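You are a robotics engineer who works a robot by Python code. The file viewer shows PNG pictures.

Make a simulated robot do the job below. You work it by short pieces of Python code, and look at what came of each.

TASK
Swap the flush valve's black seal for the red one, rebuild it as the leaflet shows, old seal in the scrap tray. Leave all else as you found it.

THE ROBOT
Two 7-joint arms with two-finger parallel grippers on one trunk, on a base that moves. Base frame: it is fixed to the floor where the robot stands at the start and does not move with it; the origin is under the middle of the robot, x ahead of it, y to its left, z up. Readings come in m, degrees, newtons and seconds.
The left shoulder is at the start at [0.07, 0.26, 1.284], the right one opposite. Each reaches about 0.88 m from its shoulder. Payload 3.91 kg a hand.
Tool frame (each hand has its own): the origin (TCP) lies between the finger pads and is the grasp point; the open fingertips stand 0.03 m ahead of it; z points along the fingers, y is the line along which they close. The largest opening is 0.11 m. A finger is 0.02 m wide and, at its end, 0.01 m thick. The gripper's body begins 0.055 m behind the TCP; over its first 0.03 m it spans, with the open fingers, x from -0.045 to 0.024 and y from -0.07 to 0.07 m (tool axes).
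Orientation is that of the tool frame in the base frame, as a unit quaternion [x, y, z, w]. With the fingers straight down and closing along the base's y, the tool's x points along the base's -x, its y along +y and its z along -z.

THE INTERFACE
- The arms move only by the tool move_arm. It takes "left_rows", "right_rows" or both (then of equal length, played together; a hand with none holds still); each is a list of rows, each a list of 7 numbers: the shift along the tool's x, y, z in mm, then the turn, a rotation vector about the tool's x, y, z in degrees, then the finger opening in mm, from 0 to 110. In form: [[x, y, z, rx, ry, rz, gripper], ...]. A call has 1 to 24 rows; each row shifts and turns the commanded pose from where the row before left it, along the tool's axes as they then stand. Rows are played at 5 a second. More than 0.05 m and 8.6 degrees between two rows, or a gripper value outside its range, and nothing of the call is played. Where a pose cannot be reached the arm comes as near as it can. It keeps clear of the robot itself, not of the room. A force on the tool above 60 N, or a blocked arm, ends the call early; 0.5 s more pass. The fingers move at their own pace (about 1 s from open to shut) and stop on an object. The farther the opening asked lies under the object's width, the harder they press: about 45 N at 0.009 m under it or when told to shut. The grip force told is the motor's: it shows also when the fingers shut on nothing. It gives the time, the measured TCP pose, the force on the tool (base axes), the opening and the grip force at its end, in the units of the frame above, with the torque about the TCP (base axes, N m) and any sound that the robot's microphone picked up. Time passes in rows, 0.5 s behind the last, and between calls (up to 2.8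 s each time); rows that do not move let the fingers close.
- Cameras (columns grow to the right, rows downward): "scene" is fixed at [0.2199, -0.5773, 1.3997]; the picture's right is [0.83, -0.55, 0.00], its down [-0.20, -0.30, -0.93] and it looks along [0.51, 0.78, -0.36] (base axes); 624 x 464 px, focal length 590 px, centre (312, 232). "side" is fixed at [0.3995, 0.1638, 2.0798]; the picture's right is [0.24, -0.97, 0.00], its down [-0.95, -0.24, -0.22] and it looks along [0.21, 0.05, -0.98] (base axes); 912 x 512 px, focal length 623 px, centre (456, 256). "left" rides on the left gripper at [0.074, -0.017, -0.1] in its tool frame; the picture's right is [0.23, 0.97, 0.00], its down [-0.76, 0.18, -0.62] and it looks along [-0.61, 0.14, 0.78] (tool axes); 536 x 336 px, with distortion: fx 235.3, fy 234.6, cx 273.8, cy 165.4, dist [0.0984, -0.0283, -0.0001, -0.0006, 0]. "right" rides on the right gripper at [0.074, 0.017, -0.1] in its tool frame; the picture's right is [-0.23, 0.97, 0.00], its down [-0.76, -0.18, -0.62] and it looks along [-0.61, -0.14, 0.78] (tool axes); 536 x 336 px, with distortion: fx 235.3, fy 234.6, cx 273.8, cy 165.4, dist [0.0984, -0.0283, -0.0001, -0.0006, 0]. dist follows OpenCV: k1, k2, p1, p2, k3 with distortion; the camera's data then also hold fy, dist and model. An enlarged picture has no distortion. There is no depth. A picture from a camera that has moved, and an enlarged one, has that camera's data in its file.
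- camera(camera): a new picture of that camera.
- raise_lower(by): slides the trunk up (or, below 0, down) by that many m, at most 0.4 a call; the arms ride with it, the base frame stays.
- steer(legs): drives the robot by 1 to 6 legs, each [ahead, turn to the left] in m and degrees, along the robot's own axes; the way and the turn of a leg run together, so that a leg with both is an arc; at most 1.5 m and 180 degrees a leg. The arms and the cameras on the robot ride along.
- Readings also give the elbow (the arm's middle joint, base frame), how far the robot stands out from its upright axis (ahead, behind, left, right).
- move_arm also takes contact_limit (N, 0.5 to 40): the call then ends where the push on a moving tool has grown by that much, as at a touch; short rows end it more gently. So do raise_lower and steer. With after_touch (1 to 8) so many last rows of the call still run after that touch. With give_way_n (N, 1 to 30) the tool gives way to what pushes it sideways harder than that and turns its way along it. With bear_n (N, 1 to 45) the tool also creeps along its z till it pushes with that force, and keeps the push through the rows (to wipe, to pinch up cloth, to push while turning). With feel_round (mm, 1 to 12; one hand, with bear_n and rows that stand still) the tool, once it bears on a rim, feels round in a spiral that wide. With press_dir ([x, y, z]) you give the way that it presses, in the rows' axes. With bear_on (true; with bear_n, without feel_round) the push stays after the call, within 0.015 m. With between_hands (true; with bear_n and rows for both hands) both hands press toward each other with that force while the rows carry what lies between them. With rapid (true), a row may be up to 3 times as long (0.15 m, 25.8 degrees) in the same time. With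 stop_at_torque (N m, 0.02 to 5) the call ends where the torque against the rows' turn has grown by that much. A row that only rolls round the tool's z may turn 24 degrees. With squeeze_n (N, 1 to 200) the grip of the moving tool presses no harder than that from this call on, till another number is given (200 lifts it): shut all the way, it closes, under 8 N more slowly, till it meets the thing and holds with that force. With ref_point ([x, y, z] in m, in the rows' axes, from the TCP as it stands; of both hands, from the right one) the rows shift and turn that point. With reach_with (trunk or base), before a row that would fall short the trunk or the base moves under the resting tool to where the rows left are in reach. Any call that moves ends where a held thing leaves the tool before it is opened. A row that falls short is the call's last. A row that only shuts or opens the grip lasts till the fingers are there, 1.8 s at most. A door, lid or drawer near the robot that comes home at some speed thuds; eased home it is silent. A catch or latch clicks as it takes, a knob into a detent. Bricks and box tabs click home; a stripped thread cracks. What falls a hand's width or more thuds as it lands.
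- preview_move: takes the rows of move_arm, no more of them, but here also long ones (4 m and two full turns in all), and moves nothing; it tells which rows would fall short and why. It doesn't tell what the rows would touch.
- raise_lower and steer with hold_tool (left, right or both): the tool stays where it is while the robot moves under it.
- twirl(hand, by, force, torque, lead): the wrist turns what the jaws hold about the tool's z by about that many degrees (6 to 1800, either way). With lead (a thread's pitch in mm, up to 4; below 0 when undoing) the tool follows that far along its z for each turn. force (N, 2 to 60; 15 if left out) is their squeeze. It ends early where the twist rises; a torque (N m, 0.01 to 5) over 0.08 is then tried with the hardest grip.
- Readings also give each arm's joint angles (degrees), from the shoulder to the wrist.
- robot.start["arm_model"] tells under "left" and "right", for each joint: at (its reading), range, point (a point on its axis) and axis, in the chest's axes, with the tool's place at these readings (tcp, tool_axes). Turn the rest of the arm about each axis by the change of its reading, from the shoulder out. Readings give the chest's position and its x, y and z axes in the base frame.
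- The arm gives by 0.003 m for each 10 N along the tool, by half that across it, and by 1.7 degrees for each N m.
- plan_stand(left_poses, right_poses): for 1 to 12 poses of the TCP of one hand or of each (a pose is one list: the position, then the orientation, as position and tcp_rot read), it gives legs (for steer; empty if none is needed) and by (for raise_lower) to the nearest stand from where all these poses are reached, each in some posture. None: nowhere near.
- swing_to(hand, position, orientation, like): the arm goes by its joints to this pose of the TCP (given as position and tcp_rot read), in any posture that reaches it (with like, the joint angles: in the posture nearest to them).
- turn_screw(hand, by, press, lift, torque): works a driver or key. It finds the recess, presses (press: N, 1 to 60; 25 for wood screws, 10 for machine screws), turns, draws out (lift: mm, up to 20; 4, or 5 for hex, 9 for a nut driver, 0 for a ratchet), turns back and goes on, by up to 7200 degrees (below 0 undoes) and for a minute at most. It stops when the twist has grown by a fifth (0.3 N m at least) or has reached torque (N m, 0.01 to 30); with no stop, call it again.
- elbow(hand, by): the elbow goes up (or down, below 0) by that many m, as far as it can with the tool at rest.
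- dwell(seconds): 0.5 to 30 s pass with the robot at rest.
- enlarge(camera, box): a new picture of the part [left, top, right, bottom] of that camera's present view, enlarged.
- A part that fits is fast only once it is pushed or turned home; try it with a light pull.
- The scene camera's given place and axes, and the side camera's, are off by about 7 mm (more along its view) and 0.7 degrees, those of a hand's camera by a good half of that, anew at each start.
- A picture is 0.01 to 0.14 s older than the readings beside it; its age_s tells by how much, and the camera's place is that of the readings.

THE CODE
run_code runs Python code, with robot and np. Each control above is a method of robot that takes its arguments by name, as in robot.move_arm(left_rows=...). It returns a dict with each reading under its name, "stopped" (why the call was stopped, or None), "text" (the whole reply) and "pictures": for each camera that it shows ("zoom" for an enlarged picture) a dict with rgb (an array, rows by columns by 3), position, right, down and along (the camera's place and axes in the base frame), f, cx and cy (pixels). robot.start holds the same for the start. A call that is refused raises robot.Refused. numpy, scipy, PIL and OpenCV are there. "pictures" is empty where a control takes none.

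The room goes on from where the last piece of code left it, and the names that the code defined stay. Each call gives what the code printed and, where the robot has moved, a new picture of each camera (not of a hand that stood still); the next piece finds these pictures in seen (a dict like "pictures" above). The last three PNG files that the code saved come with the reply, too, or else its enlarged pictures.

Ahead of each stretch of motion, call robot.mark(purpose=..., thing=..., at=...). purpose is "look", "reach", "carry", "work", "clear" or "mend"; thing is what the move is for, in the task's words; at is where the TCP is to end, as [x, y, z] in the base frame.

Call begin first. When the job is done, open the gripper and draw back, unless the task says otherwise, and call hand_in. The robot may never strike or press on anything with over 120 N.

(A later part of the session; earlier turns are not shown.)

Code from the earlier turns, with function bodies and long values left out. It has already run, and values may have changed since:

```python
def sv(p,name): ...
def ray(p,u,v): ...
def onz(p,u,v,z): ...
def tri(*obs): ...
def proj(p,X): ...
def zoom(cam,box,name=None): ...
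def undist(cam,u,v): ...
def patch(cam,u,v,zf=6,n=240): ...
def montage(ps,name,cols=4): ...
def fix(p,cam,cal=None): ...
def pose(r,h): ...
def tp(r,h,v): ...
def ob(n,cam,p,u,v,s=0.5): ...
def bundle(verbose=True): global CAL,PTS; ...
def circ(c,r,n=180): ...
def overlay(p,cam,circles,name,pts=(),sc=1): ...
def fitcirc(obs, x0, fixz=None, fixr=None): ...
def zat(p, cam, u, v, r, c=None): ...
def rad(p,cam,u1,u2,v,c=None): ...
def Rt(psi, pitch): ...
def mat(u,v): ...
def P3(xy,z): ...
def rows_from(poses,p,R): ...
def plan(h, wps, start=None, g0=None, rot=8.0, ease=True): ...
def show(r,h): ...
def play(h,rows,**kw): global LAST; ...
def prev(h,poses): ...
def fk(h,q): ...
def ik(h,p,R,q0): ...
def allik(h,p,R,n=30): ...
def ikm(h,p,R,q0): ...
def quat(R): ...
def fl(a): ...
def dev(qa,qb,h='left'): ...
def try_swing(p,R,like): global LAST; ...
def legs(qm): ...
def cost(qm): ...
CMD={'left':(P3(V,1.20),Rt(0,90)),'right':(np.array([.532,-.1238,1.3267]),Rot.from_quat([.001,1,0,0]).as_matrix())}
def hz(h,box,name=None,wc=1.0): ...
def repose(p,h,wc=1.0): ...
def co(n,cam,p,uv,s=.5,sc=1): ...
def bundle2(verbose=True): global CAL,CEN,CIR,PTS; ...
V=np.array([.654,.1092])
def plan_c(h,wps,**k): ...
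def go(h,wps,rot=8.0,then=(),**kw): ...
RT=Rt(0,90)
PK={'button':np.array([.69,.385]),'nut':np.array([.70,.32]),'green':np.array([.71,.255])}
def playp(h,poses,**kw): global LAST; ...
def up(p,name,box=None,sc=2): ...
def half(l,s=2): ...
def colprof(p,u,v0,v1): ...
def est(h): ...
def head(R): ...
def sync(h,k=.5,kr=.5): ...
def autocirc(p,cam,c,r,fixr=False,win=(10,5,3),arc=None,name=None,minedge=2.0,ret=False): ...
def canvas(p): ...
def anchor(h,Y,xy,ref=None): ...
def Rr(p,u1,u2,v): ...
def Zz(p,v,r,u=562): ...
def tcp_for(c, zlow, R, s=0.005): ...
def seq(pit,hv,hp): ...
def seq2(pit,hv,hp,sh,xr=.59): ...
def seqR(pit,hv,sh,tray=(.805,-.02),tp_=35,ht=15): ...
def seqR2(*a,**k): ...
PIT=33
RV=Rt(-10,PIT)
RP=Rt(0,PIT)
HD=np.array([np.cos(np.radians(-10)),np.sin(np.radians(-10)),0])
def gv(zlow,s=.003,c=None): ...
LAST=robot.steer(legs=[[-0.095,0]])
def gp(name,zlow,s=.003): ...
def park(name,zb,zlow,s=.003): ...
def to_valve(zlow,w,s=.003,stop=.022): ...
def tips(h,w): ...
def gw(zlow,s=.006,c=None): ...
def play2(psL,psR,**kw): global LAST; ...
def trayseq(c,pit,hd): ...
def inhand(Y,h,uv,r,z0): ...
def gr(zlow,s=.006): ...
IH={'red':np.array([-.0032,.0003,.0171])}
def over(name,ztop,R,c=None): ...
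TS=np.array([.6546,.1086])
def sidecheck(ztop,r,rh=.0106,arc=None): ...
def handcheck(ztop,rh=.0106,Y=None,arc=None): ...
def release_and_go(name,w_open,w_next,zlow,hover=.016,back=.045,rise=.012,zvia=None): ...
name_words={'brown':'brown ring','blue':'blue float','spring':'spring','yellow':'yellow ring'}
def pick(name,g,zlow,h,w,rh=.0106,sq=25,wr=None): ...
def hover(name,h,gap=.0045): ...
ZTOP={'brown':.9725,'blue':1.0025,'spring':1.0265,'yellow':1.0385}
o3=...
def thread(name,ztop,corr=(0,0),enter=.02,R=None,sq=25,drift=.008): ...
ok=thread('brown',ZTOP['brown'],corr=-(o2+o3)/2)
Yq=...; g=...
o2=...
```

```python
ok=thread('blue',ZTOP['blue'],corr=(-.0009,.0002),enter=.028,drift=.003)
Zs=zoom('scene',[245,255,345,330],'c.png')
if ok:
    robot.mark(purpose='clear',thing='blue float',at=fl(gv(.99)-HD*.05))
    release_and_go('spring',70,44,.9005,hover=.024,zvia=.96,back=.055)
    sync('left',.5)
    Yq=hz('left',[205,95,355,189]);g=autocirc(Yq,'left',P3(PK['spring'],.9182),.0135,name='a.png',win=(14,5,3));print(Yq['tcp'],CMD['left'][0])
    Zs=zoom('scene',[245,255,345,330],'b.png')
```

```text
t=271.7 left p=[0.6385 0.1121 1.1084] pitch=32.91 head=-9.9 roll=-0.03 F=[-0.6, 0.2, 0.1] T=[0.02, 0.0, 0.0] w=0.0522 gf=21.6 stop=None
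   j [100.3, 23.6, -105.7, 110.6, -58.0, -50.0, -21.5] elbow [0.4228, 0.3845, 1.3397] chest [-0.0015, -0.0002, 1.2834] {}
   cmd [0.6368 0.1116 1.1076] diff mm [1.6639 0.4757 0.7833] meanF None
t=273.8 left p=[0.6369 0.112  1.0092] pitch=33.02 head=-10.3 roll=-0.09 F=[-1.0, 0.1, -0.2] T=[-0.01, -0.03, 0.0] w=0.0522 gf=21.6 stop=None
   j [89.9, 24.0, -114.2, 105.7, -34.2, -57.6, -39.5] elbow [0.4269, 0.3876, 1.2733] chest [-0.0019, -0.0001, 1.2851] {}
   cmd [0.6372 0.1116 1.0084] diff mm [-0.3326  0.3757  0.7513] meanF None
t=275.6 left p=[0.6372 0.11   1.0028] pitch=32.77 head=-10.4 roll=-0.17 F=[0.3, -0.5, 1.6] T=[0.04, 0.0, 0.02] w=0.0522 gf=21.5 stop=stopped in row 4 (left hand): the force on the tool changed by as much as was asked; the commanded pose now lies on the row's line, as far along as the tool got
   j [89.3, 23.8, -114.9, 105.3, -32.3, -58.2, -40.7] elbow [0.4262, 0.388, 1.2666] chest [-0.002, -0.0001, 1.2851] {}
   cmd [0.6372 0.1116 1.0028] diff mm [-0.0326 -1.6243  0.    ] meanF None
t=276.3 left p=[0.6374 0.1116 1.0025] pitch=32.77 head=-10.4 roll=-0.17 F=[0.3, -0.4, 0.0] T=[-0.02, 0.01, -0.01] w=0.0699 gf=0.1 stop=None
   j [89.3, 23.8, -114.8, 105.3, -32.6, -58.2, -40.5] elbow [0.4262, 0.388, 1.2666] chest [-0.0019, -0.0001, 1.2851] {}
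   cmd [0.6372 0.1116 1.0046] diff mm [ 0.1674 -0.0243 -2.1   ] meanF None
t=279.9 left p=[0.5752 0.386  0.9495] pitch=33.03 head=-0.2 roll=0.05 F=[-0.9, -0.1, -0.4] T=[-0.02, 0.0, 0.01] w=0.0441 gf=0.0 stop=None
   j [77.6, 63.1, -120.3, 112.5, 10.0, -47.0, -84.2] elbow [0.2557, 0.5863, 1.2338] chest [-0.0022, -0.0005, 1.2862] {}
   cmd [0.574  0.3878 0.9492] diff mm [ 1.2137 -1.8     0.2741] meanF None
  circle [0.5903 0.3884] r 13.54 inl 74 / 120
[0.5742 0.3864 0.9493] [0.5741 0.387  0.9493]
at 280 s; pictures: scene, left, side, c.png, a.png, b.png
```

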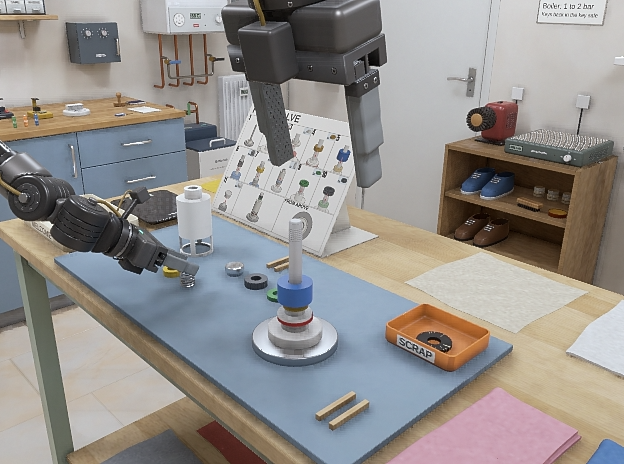

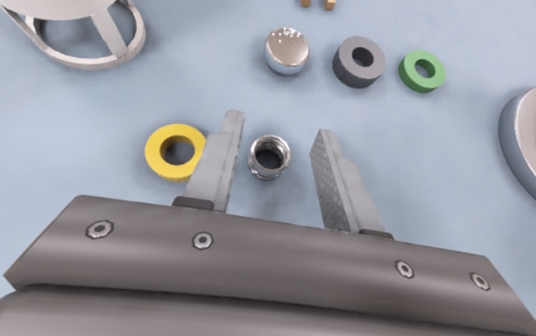

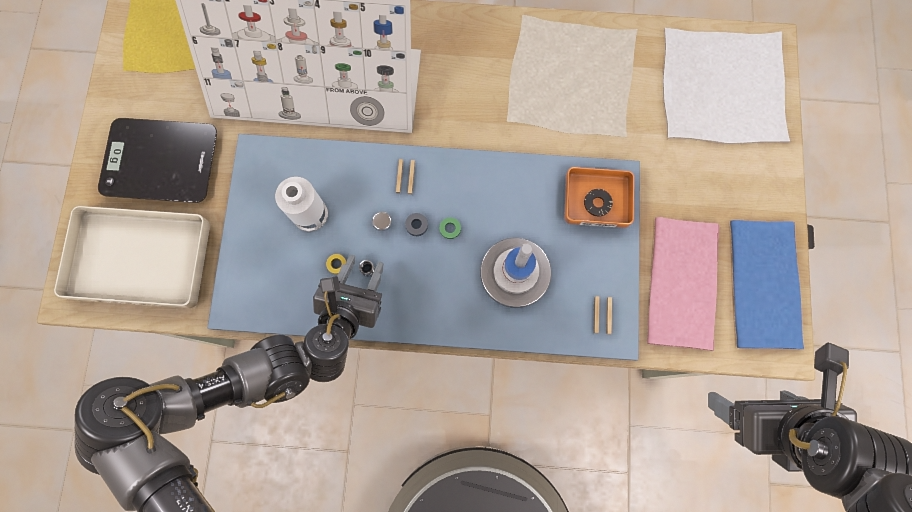

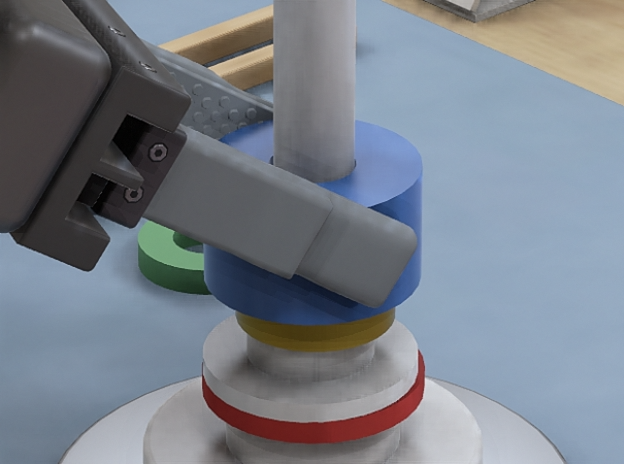

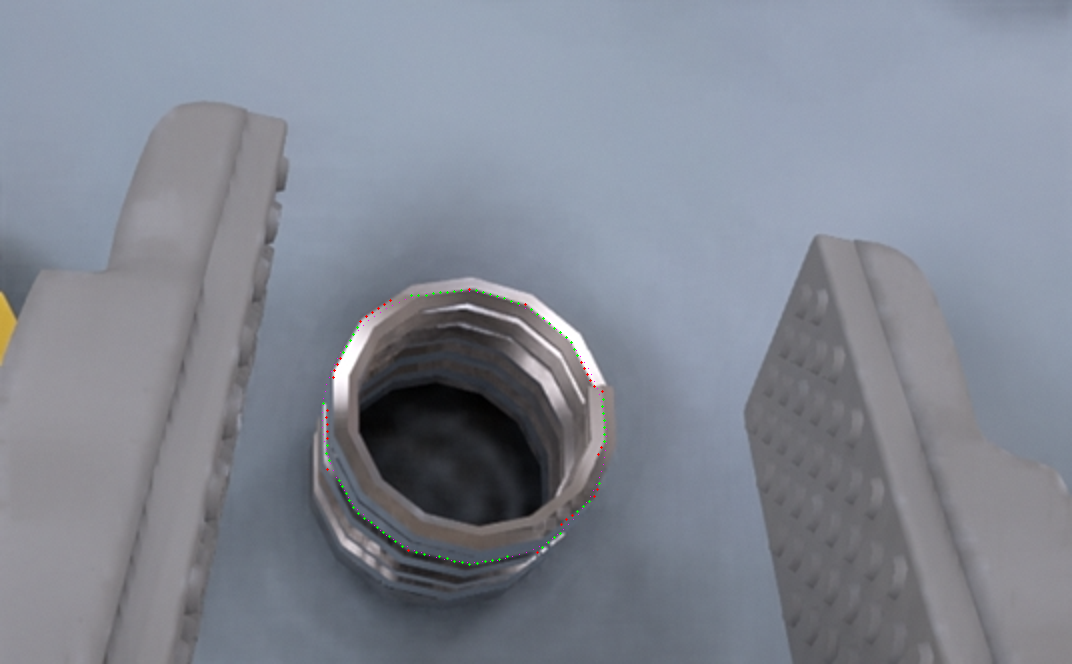

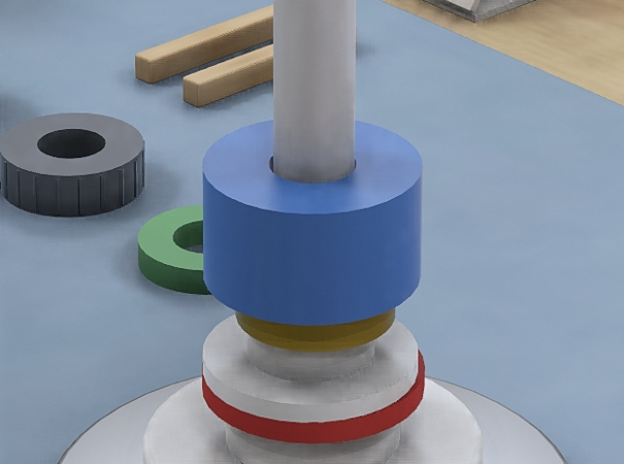

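```python
g,r=fitcirc([(Yq,'left',half([(345,395),(601,420),(472,287),(475,537),(385,315),(565,330),(385,500),(565,505)]))],[.59,.388,.917,.0125],fixz=.917);print(g,r)
c,C=CMD['left'];PK['spring']=c[:2]+g[:2]-Yq['tcp'][:2]
go('left',[(gp('spring',.9055),RP,42,10),(gp('spring',.9005),RP,42,4)],then=[0,0],squeeze_n=15)
Ysp=hz('left',[215,100,335,175],wc=2);up(Ysp,'c.png')
IH['spring']=RP.T@(P3(PK['spring'],.8942+.024)-gp('spring',.9005));print(IH['spring'])
if .024<LAST['left_gripper_width']<.029:
    zt=hover('spring',.024)
    Yq=hz('left',[215,100,335,175]);up(Yq,'a.png');Zq=zoom('side',[470,210,622,295]);canvas(Zq).crop((400,200,1000,700)).save('b.png');Zs=zoom('scene',[245,170,345,245],'c.png')
```

```text
[0.5923 0.3876 0.917  0.0126] [-0.2 -0.2  0.1  0.1 -0.   0.1  0.1 -0. ]
t=282.8 left p=[0.5759 0.3891 0.9264] pitch=33.03 head=-0.3 roll=0.09 F=[1.5, -0.2, 0.5] T=[0.0, 0.02, 0.05] w=0.0259 gf=13.6 stop=None
   j [74.2, 61.4, -120.6, 109.1, 14.2, -45.5, -86.1] elbow [0.2596, 0.5826, 1.2165] chest [-0.0022, -0.0003, 1.2862] {}
   cmd [0.5755 0.3882 0.9252] diff mm [0.3788 0.9124 1.1741] meanF [-0.27, -0.01, -0.08]
[0.0032 0.     0.0178]
t=286.7 left p=[0.6379 0.1119 1.1365] pitch=33.16 head=-10.1 roll=0.03 F=[0.5, 0.3, 0.5] T=[0.03, 0.0, 0.05] w=0.0259 gf=12.9 stop=None
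   j [105.8, 22.6, -109.0, 111.3, -57.6, -46.2, -18.1] elbow [0.4167, 0.3777, 1.3772] chest [-0.0021, 0.001, 1.288] {}
   cmd [0.6375 0.1121 1.135 ] diff mm [ 0.3598 -0.2023  1.4741] meanF None
at 287 s; pictures: scene, left, side, a.png, b.png, c.png
```

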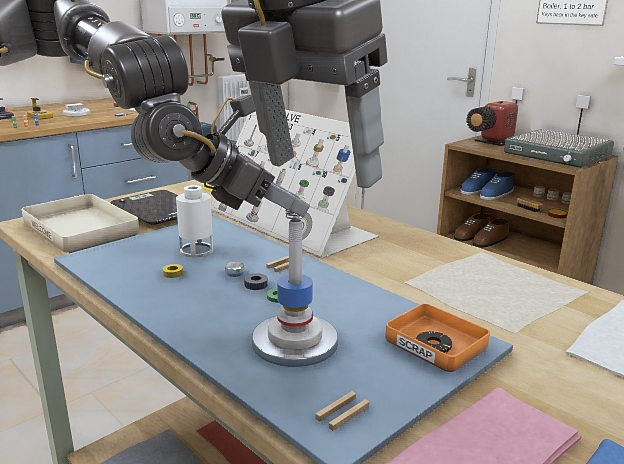

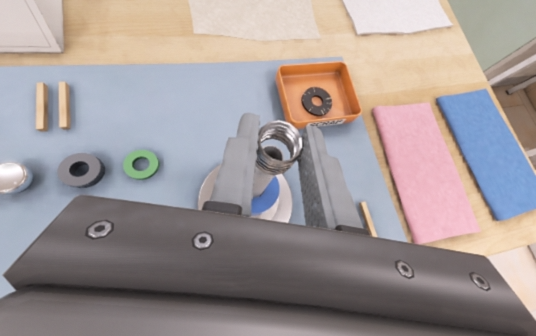

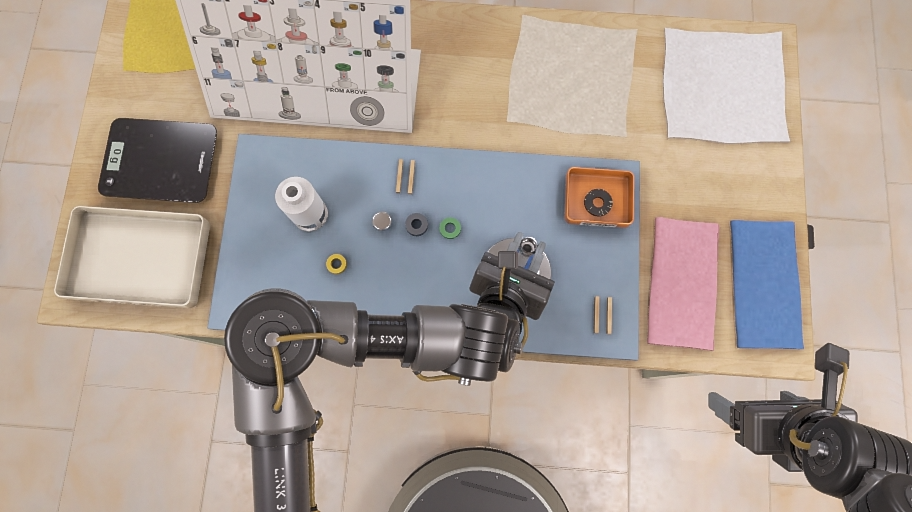

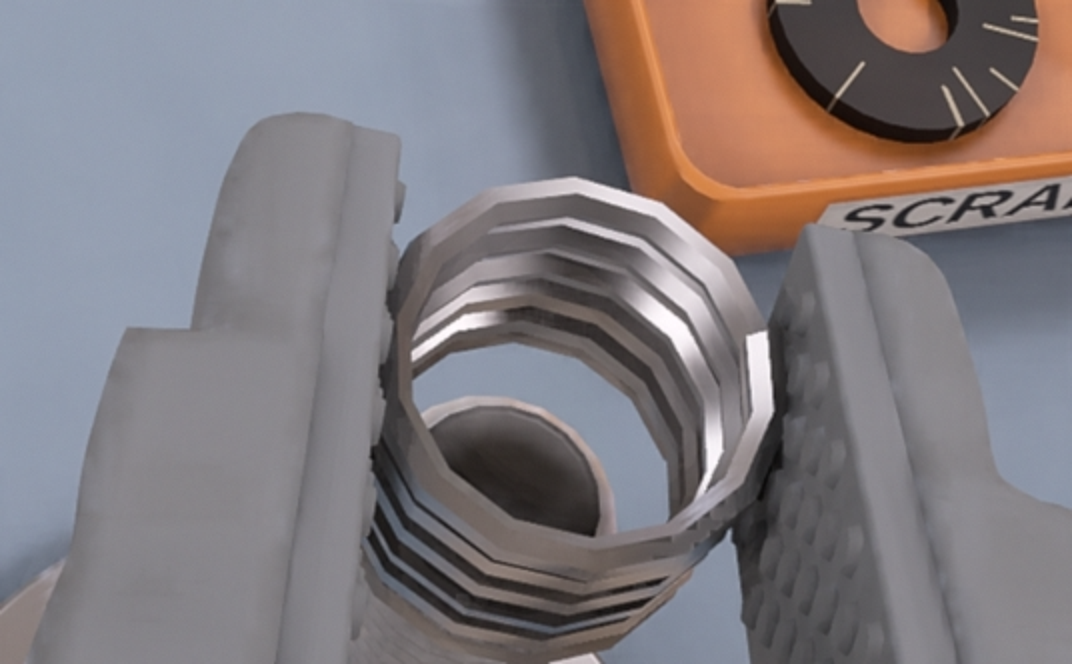

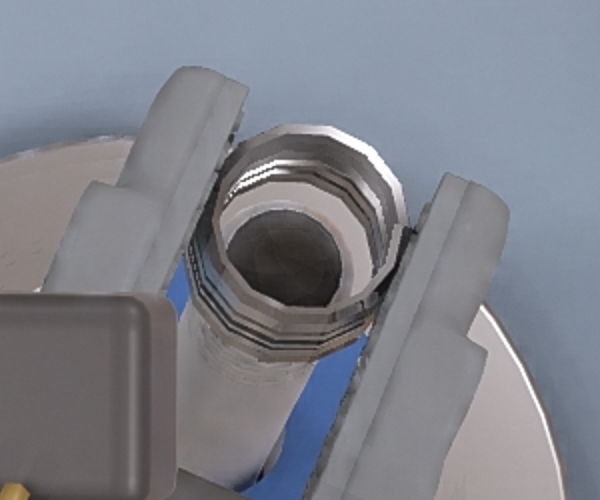

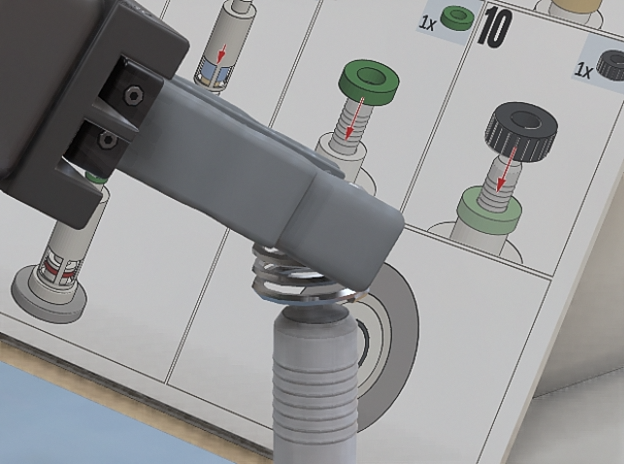

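```python
cr_=lambda l:[((u+400)/2,(v+200)/2) for u,v in l]
a,r=fitcirc([(Zq,'side',cr_([(217,215),(312,131),(402,215),(312,313),(243,155),(375,160),(245,288),(378,282)]))],[.654,.109,1.128,.0126],fixz=1.128);print(a,r,(a[:2]-TS)*1000)
b,r=fitcirc([(Yq,'left',half([(404,370),(575,190),(762,385),(595,543),(445,240),(715,265),(455,480),(725,490)]))],[.654,.109,1.128,.0126],fixz=1.128)
t=autocirc(Yq,'left',P3(V,1.0995),.0082,fixr=True,win=(8,5,3),arc=[(-70,35)],name='a.png');print(b,r,(b[:2]-t[:2])*1000)
```

```text
[0.6539 0.1085 1.128  0.0122] [-0.2  0.   0.1  0.1  0.1 -0.   0.1 -0.2] [-0.6934 -0.0853]
  circle [0.6545 0.1099] r 8.2 inl 35 / 35
[0.6541 0.1096 1.128  0.0121] [-0.3  0.3 -0.2  0.2  0.  -0.2 -0.   0.1] [-0.4129 -0.392 ]
at 287 s; pictures: a.png
```

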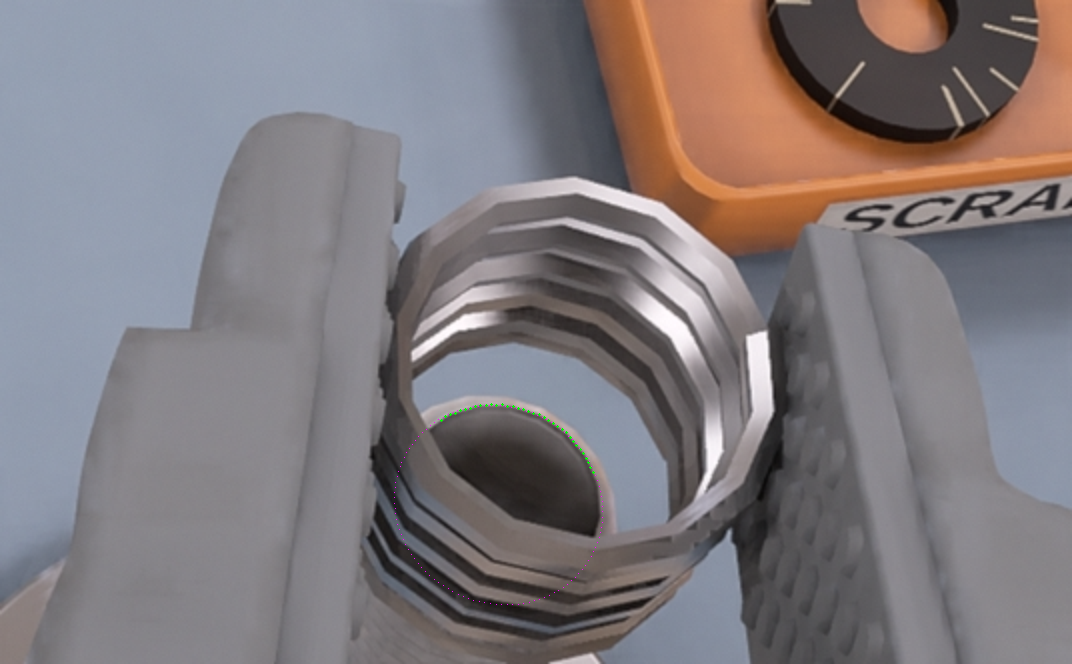

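```python
ok=thread('spring',ZTOP['spring'],corr=(.0007,.0001),enter=.026,drift=.003,sq=15)
Zs=zoom('scene',[245,240,345,315],'c.png')
if ok:
    robot.mark(purpose='clear',thing='spring',at=fl(gv(1.02)-HD*.045))
    release_and_go('yellow',44,56,.8962,hover=.016,zvia=.96,back=.045)
    sync('left',.5)
    Yq=hz('left',[185,70,385,196]);g=autocirc(Yq,'left',P3(PK['yellow'],.9062),.019,name='a.png',win=(14,5,3));print(Yq['tcp'],CMD['left'][0])
    Zs=zoom('scene',[245,240,345,315],'b.png')
```

```text
t=288.5 left p=[0.6378 0.1122 1.1092] pitch=33.16 head=-10.1 roll=0.03 F=[0.0, -0.9, 1.3] T=[0.04, 0.02, -0.02] w=0.0259 gf=13.4 stop=None
   j [102.5, 22.9, -110.1, 110.6, -54.2, -49.4, -21.0] elbow [0.4216, 0.3808, 1.355] chest [-0.0017, 0.0007, 1.288] {}
   cmd [0.6382 0.1123 1.1093] diff mm [-0.449  -0.125  -0.1448] meanF None
t=290.1 left p=[0.6393 0.1115 1.0374] pitch=32.89 head=-10.3 roll=0.16 F=[0.9, -2.1, -0.1] T=[-0.02, 0.01, -0.04] w=0.0259 gf=12.9 stop=None
   j [95.1, 23.0, -115.1, 107.6, -40.6, -55.4, -31.3] elbow [0.4291, 0.3835, 1.3054] chest [-0.0016, -0.0002, 1.2858] {}
   cmd [0.6386 0.1123 1.0385] diff mm [ 0.7456 -0.825  -1.1259] meanF None
t=291.4 left p=[0.6382 0.1129 1.0326] pitch=32.80 head=-10.1 roll=0.10 F=[0.0, 0.2, 3.4] T=[0.02, 0.01, 0.0] w=0.0259 gf=13.4 stop=None
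   j [94.4, 22.9, -115.6, 107.0, -39.2, -55.7, -32.4] elbow [0.4258, 0.3811, 1.3009] chest [-0.0025, -0.0007, 1.286] {}
   cmd [0.6386 0.1123 1.031 ] diff mm [-0.3544  0.575   1.5741] meanF None
t=292.0 left p=[0.6375 0.1133 1.0316] pitch=32.80 head=-10.2 roll=0.05 F=[0.5, 0.1, -0.5] T=[0.0, -0.01, 0.01] w=0.0442 gf=0.1 stop=None
   j [94.4, 23.0, -115.5, 107.3, -39.5, -55.9, -32.1] elbow [0.4258, 0.3811, 1.3009] chest [-0.0011, 0.0001, 1.286] {}
   cmd [0.6386 0.1123 1.0328] diff mm [-1.0544  0.975  -1.2259] meanF None
t=295.8 left p=[0.5702 0.4485 0.9374] pitch=32.87 head=0.1 roll=-0.36 F=[-1.4, -0.4, 0.3] T=[-0.03, -0.04, 0.03] w=0.0555 gf=0.1 stop=None
   j [76.7, 68.1, -121.8, 106.8, 12.5, -37.0, -86.5] elbow [0.2257, 0.6039, 1.2342] chest [-0.0029, 0.0004, 1.2896] {}
   cmd [0.5693 0.448  0.9369] diff mm [0.9137 0.5    0.4741] meanF None
  circle [0.5854 0.4494] r 19.06 inl 120 / 120
[0.5699 0.4488 0.9366] [0.5696 0.4485 0.9367]
at 296 s; pictures: scene, left, side, c.png, a.png, b.png
```

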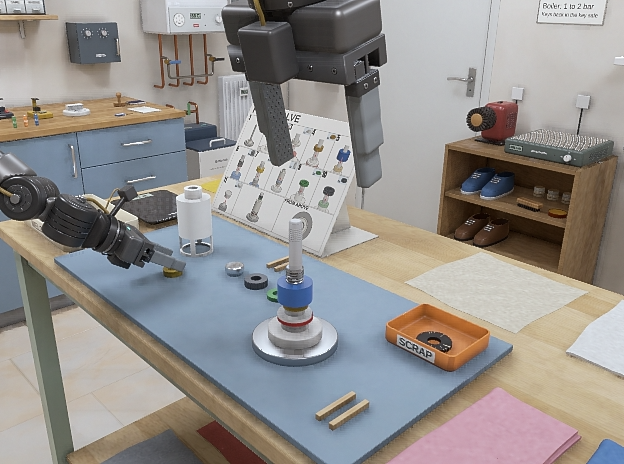

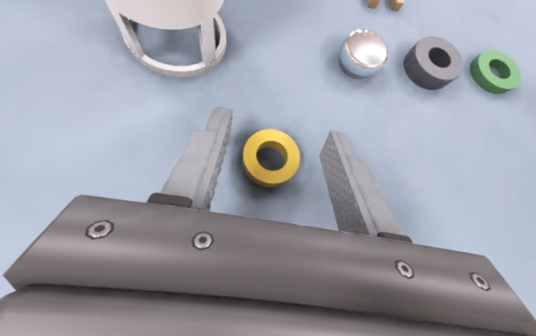

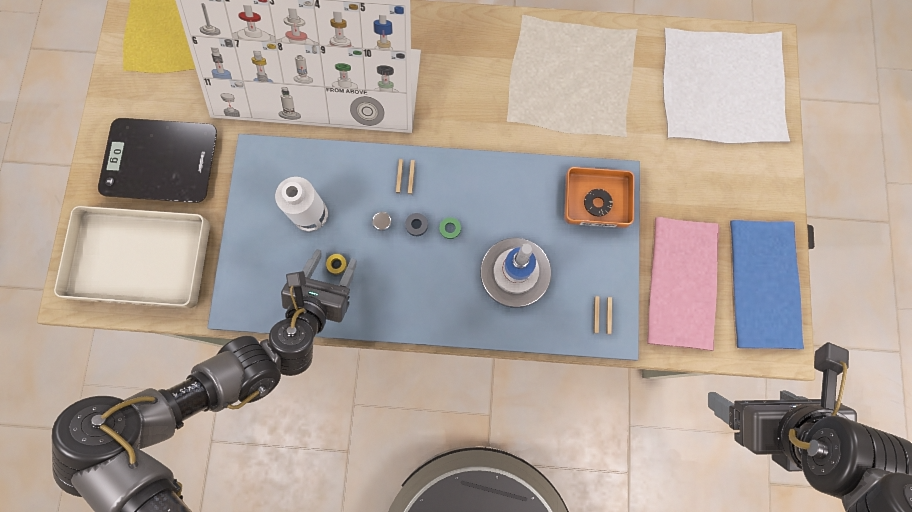

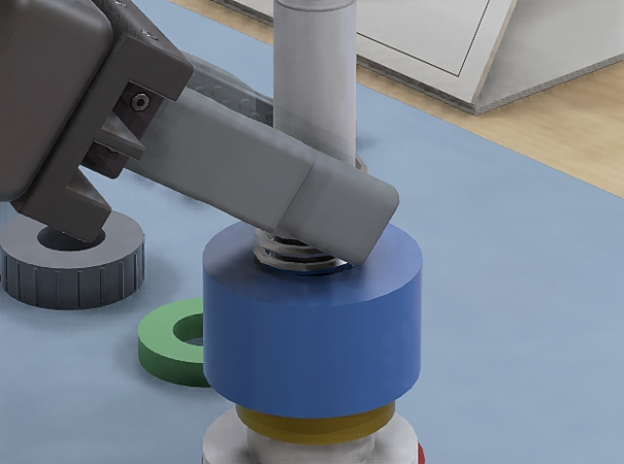

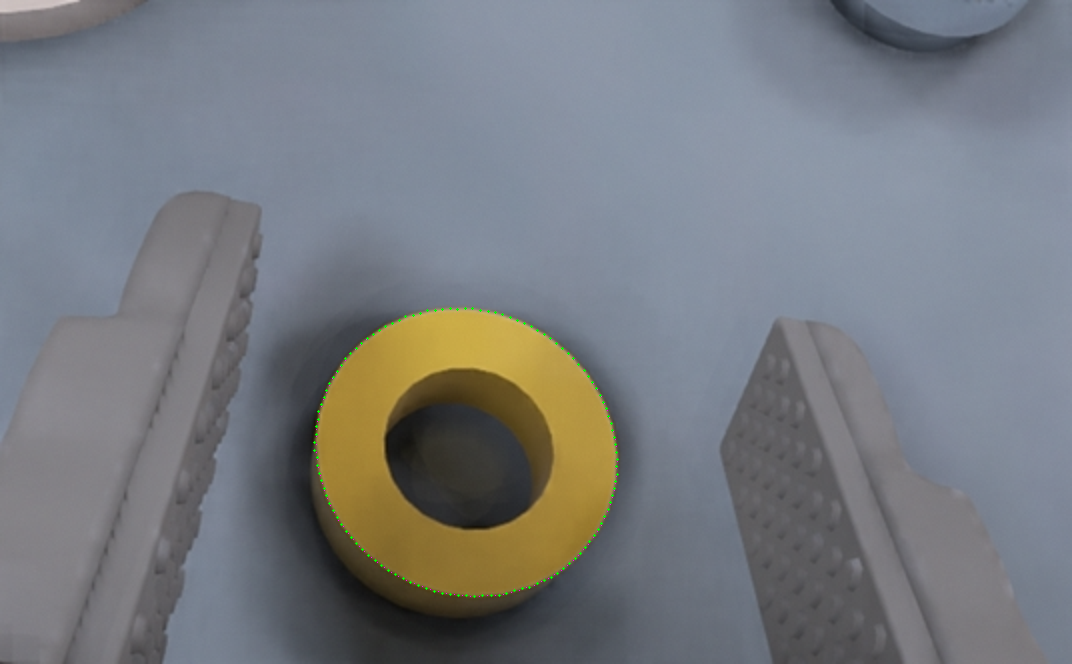

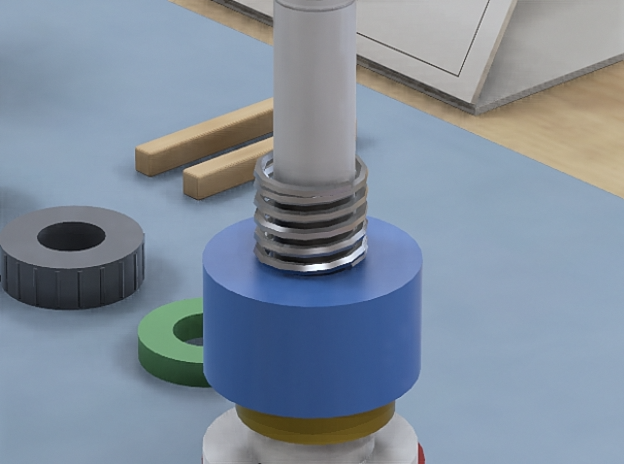

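```python
if pick('yellow',g,.8962,.012,54,wr=(.035,.040)):
    zt=hover('yellow',.012);o1,o2=sidecheck(zt,.019);o3=handcheck(zt)
```

```text
t=298.2 left p=[0.5693 0.4486 0.9217] pitch=33.13 head=-0.2 roll=0.30 F=[0.5, 0.2, -0.3] T=[0.01, -0.01, 0.01] w=0.036 gf=22.5 stop=None
   j [74.3, 67.1, -121.9, 104.9, 15.2, -36.0, -86.9] elbow [0.227, 0.599, 1.2246] chest [-0.003, 0.0004, 1.2896] {}
   cmd [0.5684 0.4491 0.9209] diff mm [ 0.8712 -0.4598  0.7741] meanF [-0.28, -0.1, 0.1]
  circle [0.5862 0.4489] r 10.83 inl 120 / 120
in hand [-2.7311 -0.1008 23.0814]
t=302.1 left p=[0.636  0.1118 1.1327] pitch=33.04 head=-9.9 roll=0.23 F=[0.3, -0.7, -0.2] T=[0.01, 0.0, -0.01] w=0.036 gf=21.5 stop=None
   j [105.4, 22.7, -108.9, 111.6, -57.7, -46.8, -17.9] elbow [0.4149, 0.3798, 1.3714] chest [-0.0016, 0.0002, 1.286] {}
   cmd [0.6364 0.1122 1.1309] diff mm [-0.3837 -0.4038  1.8384] meanF None
  circle [0.6535 0.1092] r 18.97 inl 105 / 120
  circle [0.6535 0.1092] r 10.71 inl 108 / 120
side offs mm outer [-1.0695  0.595 ] hole [-1.0649  0.6006]
  circle [0.6539 0.1087] r 10.92 inl 118 / 120
  circle [0.6544 0.109 ] r 8.2 inl 39 / 44
hand offs mm [-0.5042 -0.2836]
at 302 s; pictures: scene, left, side, c.png, b.png, a.png
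```

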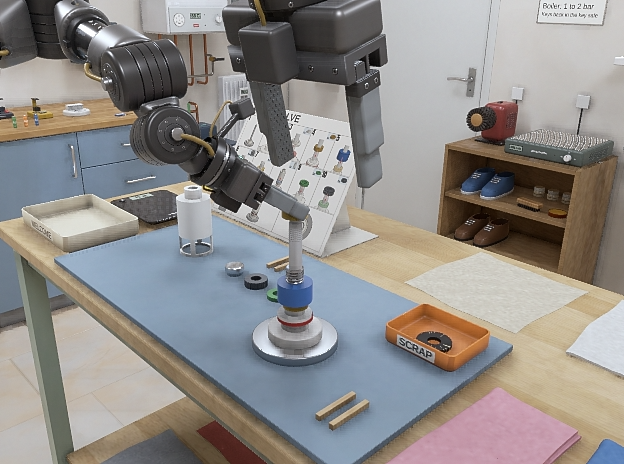

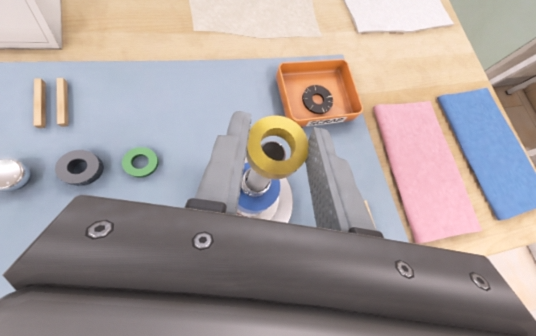

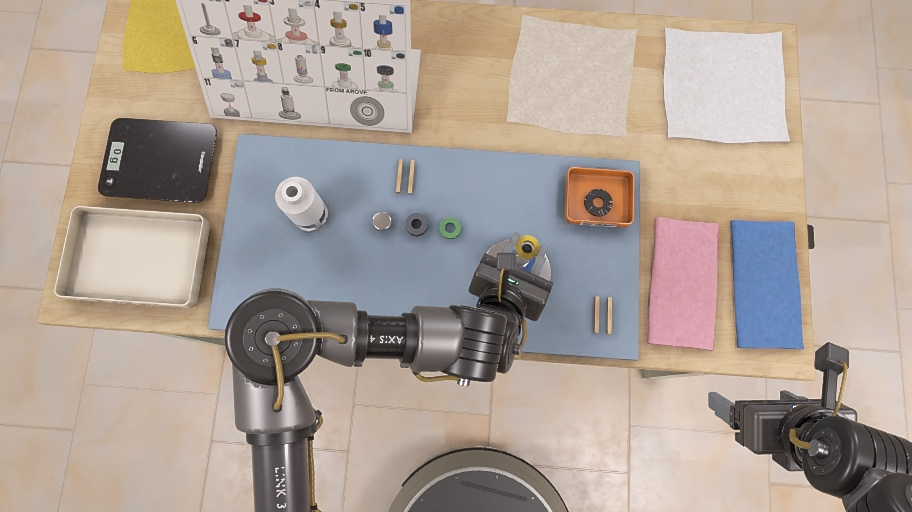

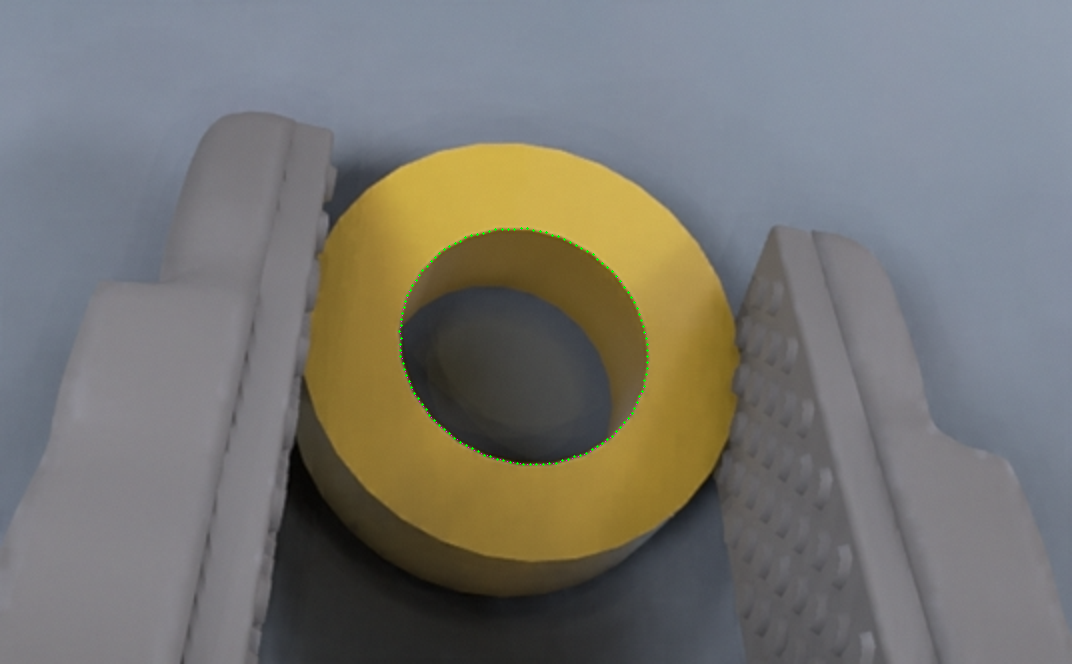

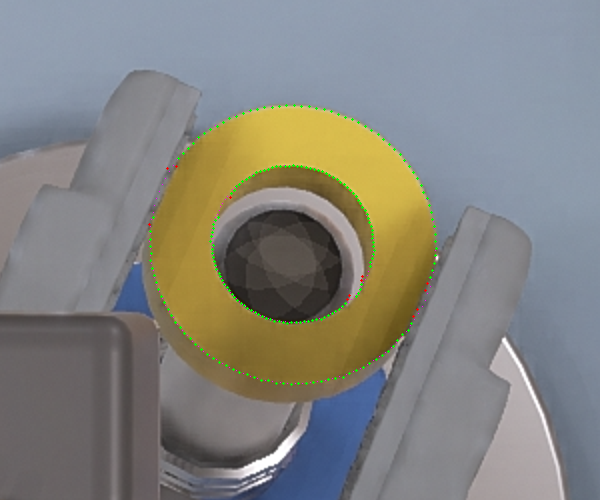

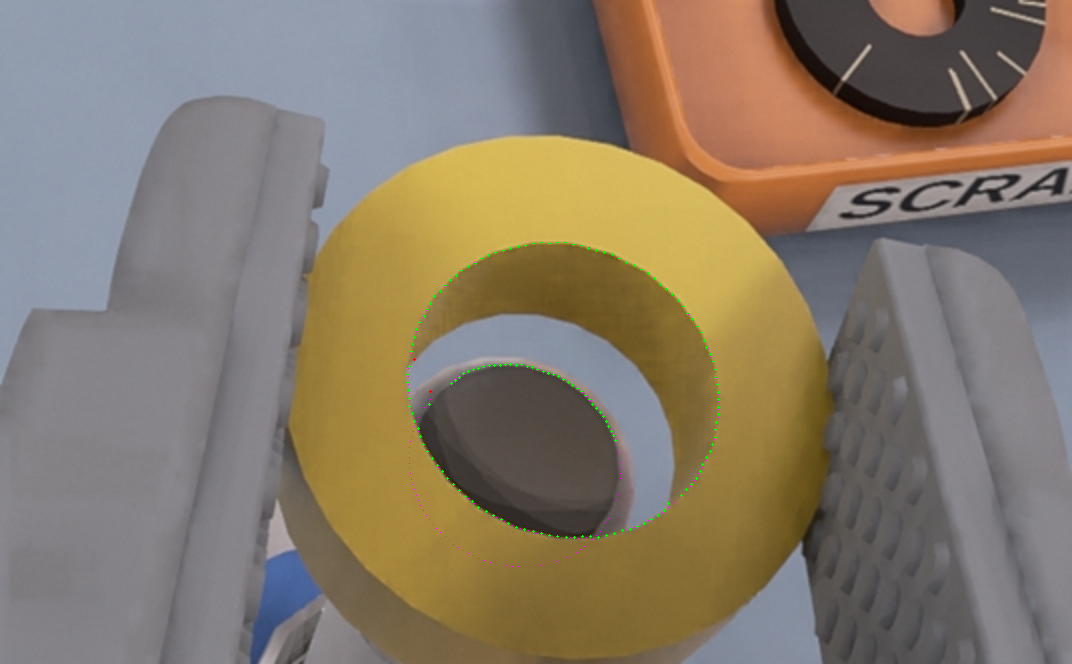

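```python
ok=thread('yellow',ZTOP['yellow'],corr=(.00085,-.0002),enter=.02,drift=.003)
if ok:
    robot.mark(purpose='clear',thing='yellow ring',at=fl(gv(1.04)-HD*.045))
    p0,R0=CMD['left'];go('left',[(p0+[0,0,.0015],R0,0,2)],then=[54])
    robot.mark(purpose='reach',thing='valve housing',at=fl(P3(PK['housing'],1.0488)))
    p0,R0=CMD['left']
    wp=[(p0-HD*.05+[0,0,.012],RV,54,20,.02),(np.array([.565,.3,1.115]),Rt(-6,58),54,42,.1),(P3(PK['housing']-[.095,0],1.115),RT,54,40)]
    print(robot.preview_move(left_rows=rows_from(plan_c('left',wp),*CMD['left'])[:24])['text'])
    go('left',wp)
    Zs=zoom('scene',[230,200,360,370],'b.png')
```

```text
t=303.6 left p=[0.6375 0.1123 1.1107] pitch=32.99 head=-9.9 roll=0.23 F=[1.8, -1.0, -0.2] T=[-0.04, -0.05, -0.08] w=0.036 gf=22.1 stop=None
   j [102.8, 23.0, -109.7, 111.0, -55.0, -49.2, -20.2] elbow [0.4213, 0.3819, 1.3577] chest [-0.0014, 0.0003, 1.286] {}
   cmd [0.6371 0.1119 1.1115] diff mm [ 0.4286  0.362  -0.7961] meanF None
t=305.2 left p=[0.6355 0.1121 1.0576] pitch=32.83 head=-9.9 roll=-0.30 F=[1.4, 0.6, 0.0] T=[0.02, -0.04, -0.01] w=0.0358 gf=25.5 stop=None
   j [97.4, 22.5, -113.5, 109.1, -46.6, -54.5, -26.3] elbow [0.4304, 0.3824, 1.3204] chest [-0.0005, -0.0004, 1.2848] {}
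   cmd [0.6373 0.1119 1.0584] diff mm [-1.8058  0.162  -0.7616] meanF None
t=306.4 left p=[0.6356 0.1118 1.0519] pitch=32.83 head=-9.9 roll=-0.30 F=[0.5, -0.8, 1.8] T=[-0.02, -0.01, -0.02] w=0.0358 gf=26.1 stop=None
   j [96.6, 22.6, -114.0, 108.7, -45.0, -55.1, -27.6] elbow [0.4258, 0.3795, 1.3126] chest [-0.0007, -0.0004, 1.2848] {}
   cmd [0.6373 0.1119 1.0509] diff mm [-1.7058 -0.138   1.0384] meanF None
t=307.3 left p=[0.636  0.1117 1.0525] pitch=32.83 head=-9.9 roll=-0.30 F=[0.1, -0.2, 0.2] T=[-0.01, 0.0, 0.0] w=0.0538 gf=0.0 stop=None
   j [96.7, 22.6, -113.9, 108.7, -45.2, -55.0, -27.5] elbow [0.4278, 0.38, 1.3147] chest [-0.0008, -0.0003, 1.2848] {}
   cmd [0.6373 0.1119 1.0524] diff mm [-1.3058 -0.238   0.1384] meanF None
every row is in reach
t=310.8 left p=[0.5772 0.5299 1.1156] pitch=89.74 head=0.1 roll=0.23 F=[-0.7, 0.6, 0.6] T=[0.0, 0.01, 0.0] w=0.0538 gf=0.1 stop=None
   j [116.1, 44.0, -129.6, 61.5, -80.6, 26.1, -76.8] elbow [0.3356, 0.5068, 1.3945] chest [-0.0025, -0.0001, 1.2873] {}
   cmd [0.5757 0.5294 1.115 ] diff mm [1.4883 0.5122 0.6   ] meanF None
at 311 s; pictures: scene, left, side, b.png
```

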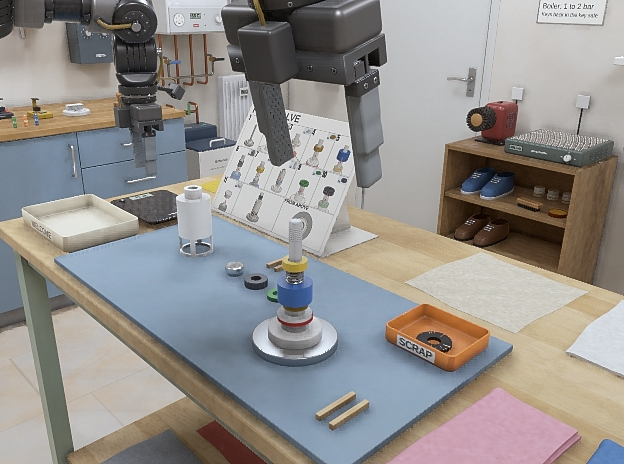

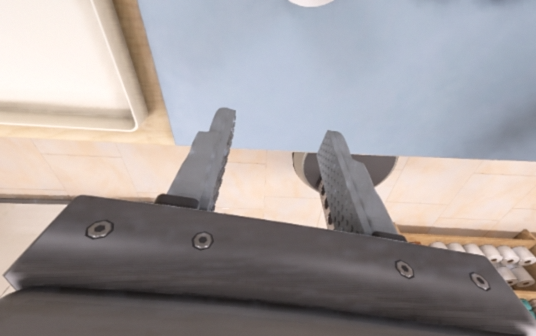

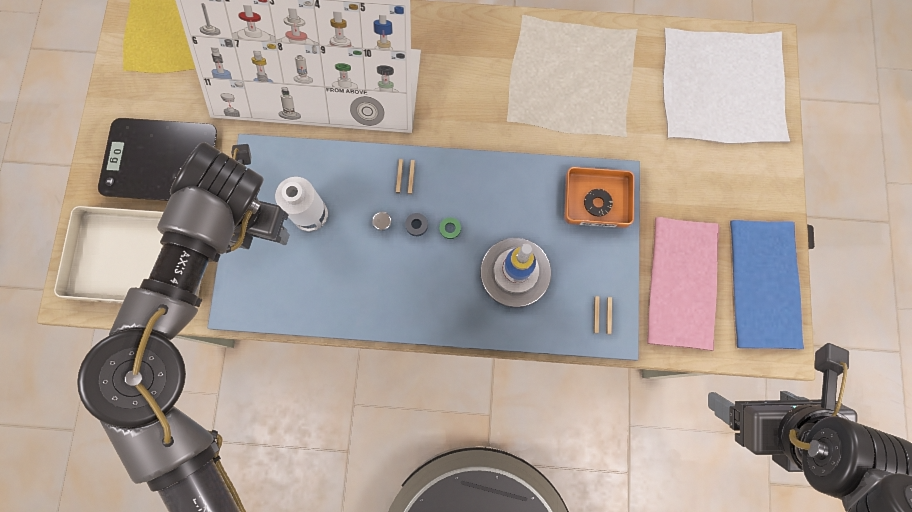

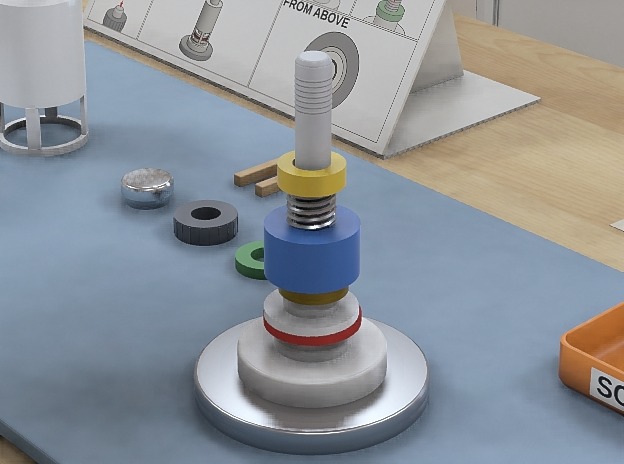

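```python
LAST=robot.steer(legs=[[0.095,0]]);show(LAST,'left');print(LAST['robot x, y, heading'])
CMD['left']=(CMD['left'][0]+[.095,0,0],CMD['left'][1]);CMD['right']=(CMD['right'][0]+[.095,0,0],CMD['right'][1])
p0,R0=CMD['left']
go('left',[(P3(p0,1.075),RT,52,15)])
sync('left',1,.7)
Yq=hz('left',[205,60,365,160],wc=0);im=canvas(Yq)
g=autocirc(Yq,'left',P3(PK['housing'],1.0352),.0177,name=im,win=(16,6,3));g2=autocirc(Yq,'left',P3(g,1.0152),.035,name=im);g3=autocirc(Yq,'left',P3(g,1.0352),.0108,name=im);im.save('a.png');print(Yq['tcp'])
```

```text
t=312.6 left p=[0.6721 0.5313 1.1154] pitch=89.84 head=0.1 roll=0.11 F=[-0.1, 0.0, 0.0] T=[0.0, -0.03, 0.01] w=0.0538 gf=0.0 stop=None
   j [116.0, 43.9, -129.6, 61.5, -80.6, 26.1, -76.7] elbow [0.4276, 0.505, 1.3944] chest [0.0922, 0.0012, 1.2857] {}
[0.0919, -0.0005, -0.2]
t=314.1 left p=[0.6731 0.5302 1.0763] pitch=90.00 head=0.1 roll=0.00 F=[-0.4, 0.0, -0.5] T=[-0.01, -0.02, -0.03] w=0.0518 gf=0.1 stop=None
   j [111.7, 45.2, -128.2, 63.1, -76.7, 23.5, -74.4] elbow [0.4336, 0.5118, 1.3721] chest [0.093, 0.0003, 1.287] {}
   cmd [0.6707 0.5294 1.075 ] diff mm [2.3883 0.8122 1.3   ] meanF None
  circle [0.6713 0.5294] r 18.09 inl 103 / 120
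  circle [0.6715 0.5294] r 35.2 inl 102 / 120
  circle [0.6713 0.5294] r 10.78 inl 120 / 120
[0.672  0.5296 1.0768]
at 314 s; pictures: scene, right, left, side, a.png
```

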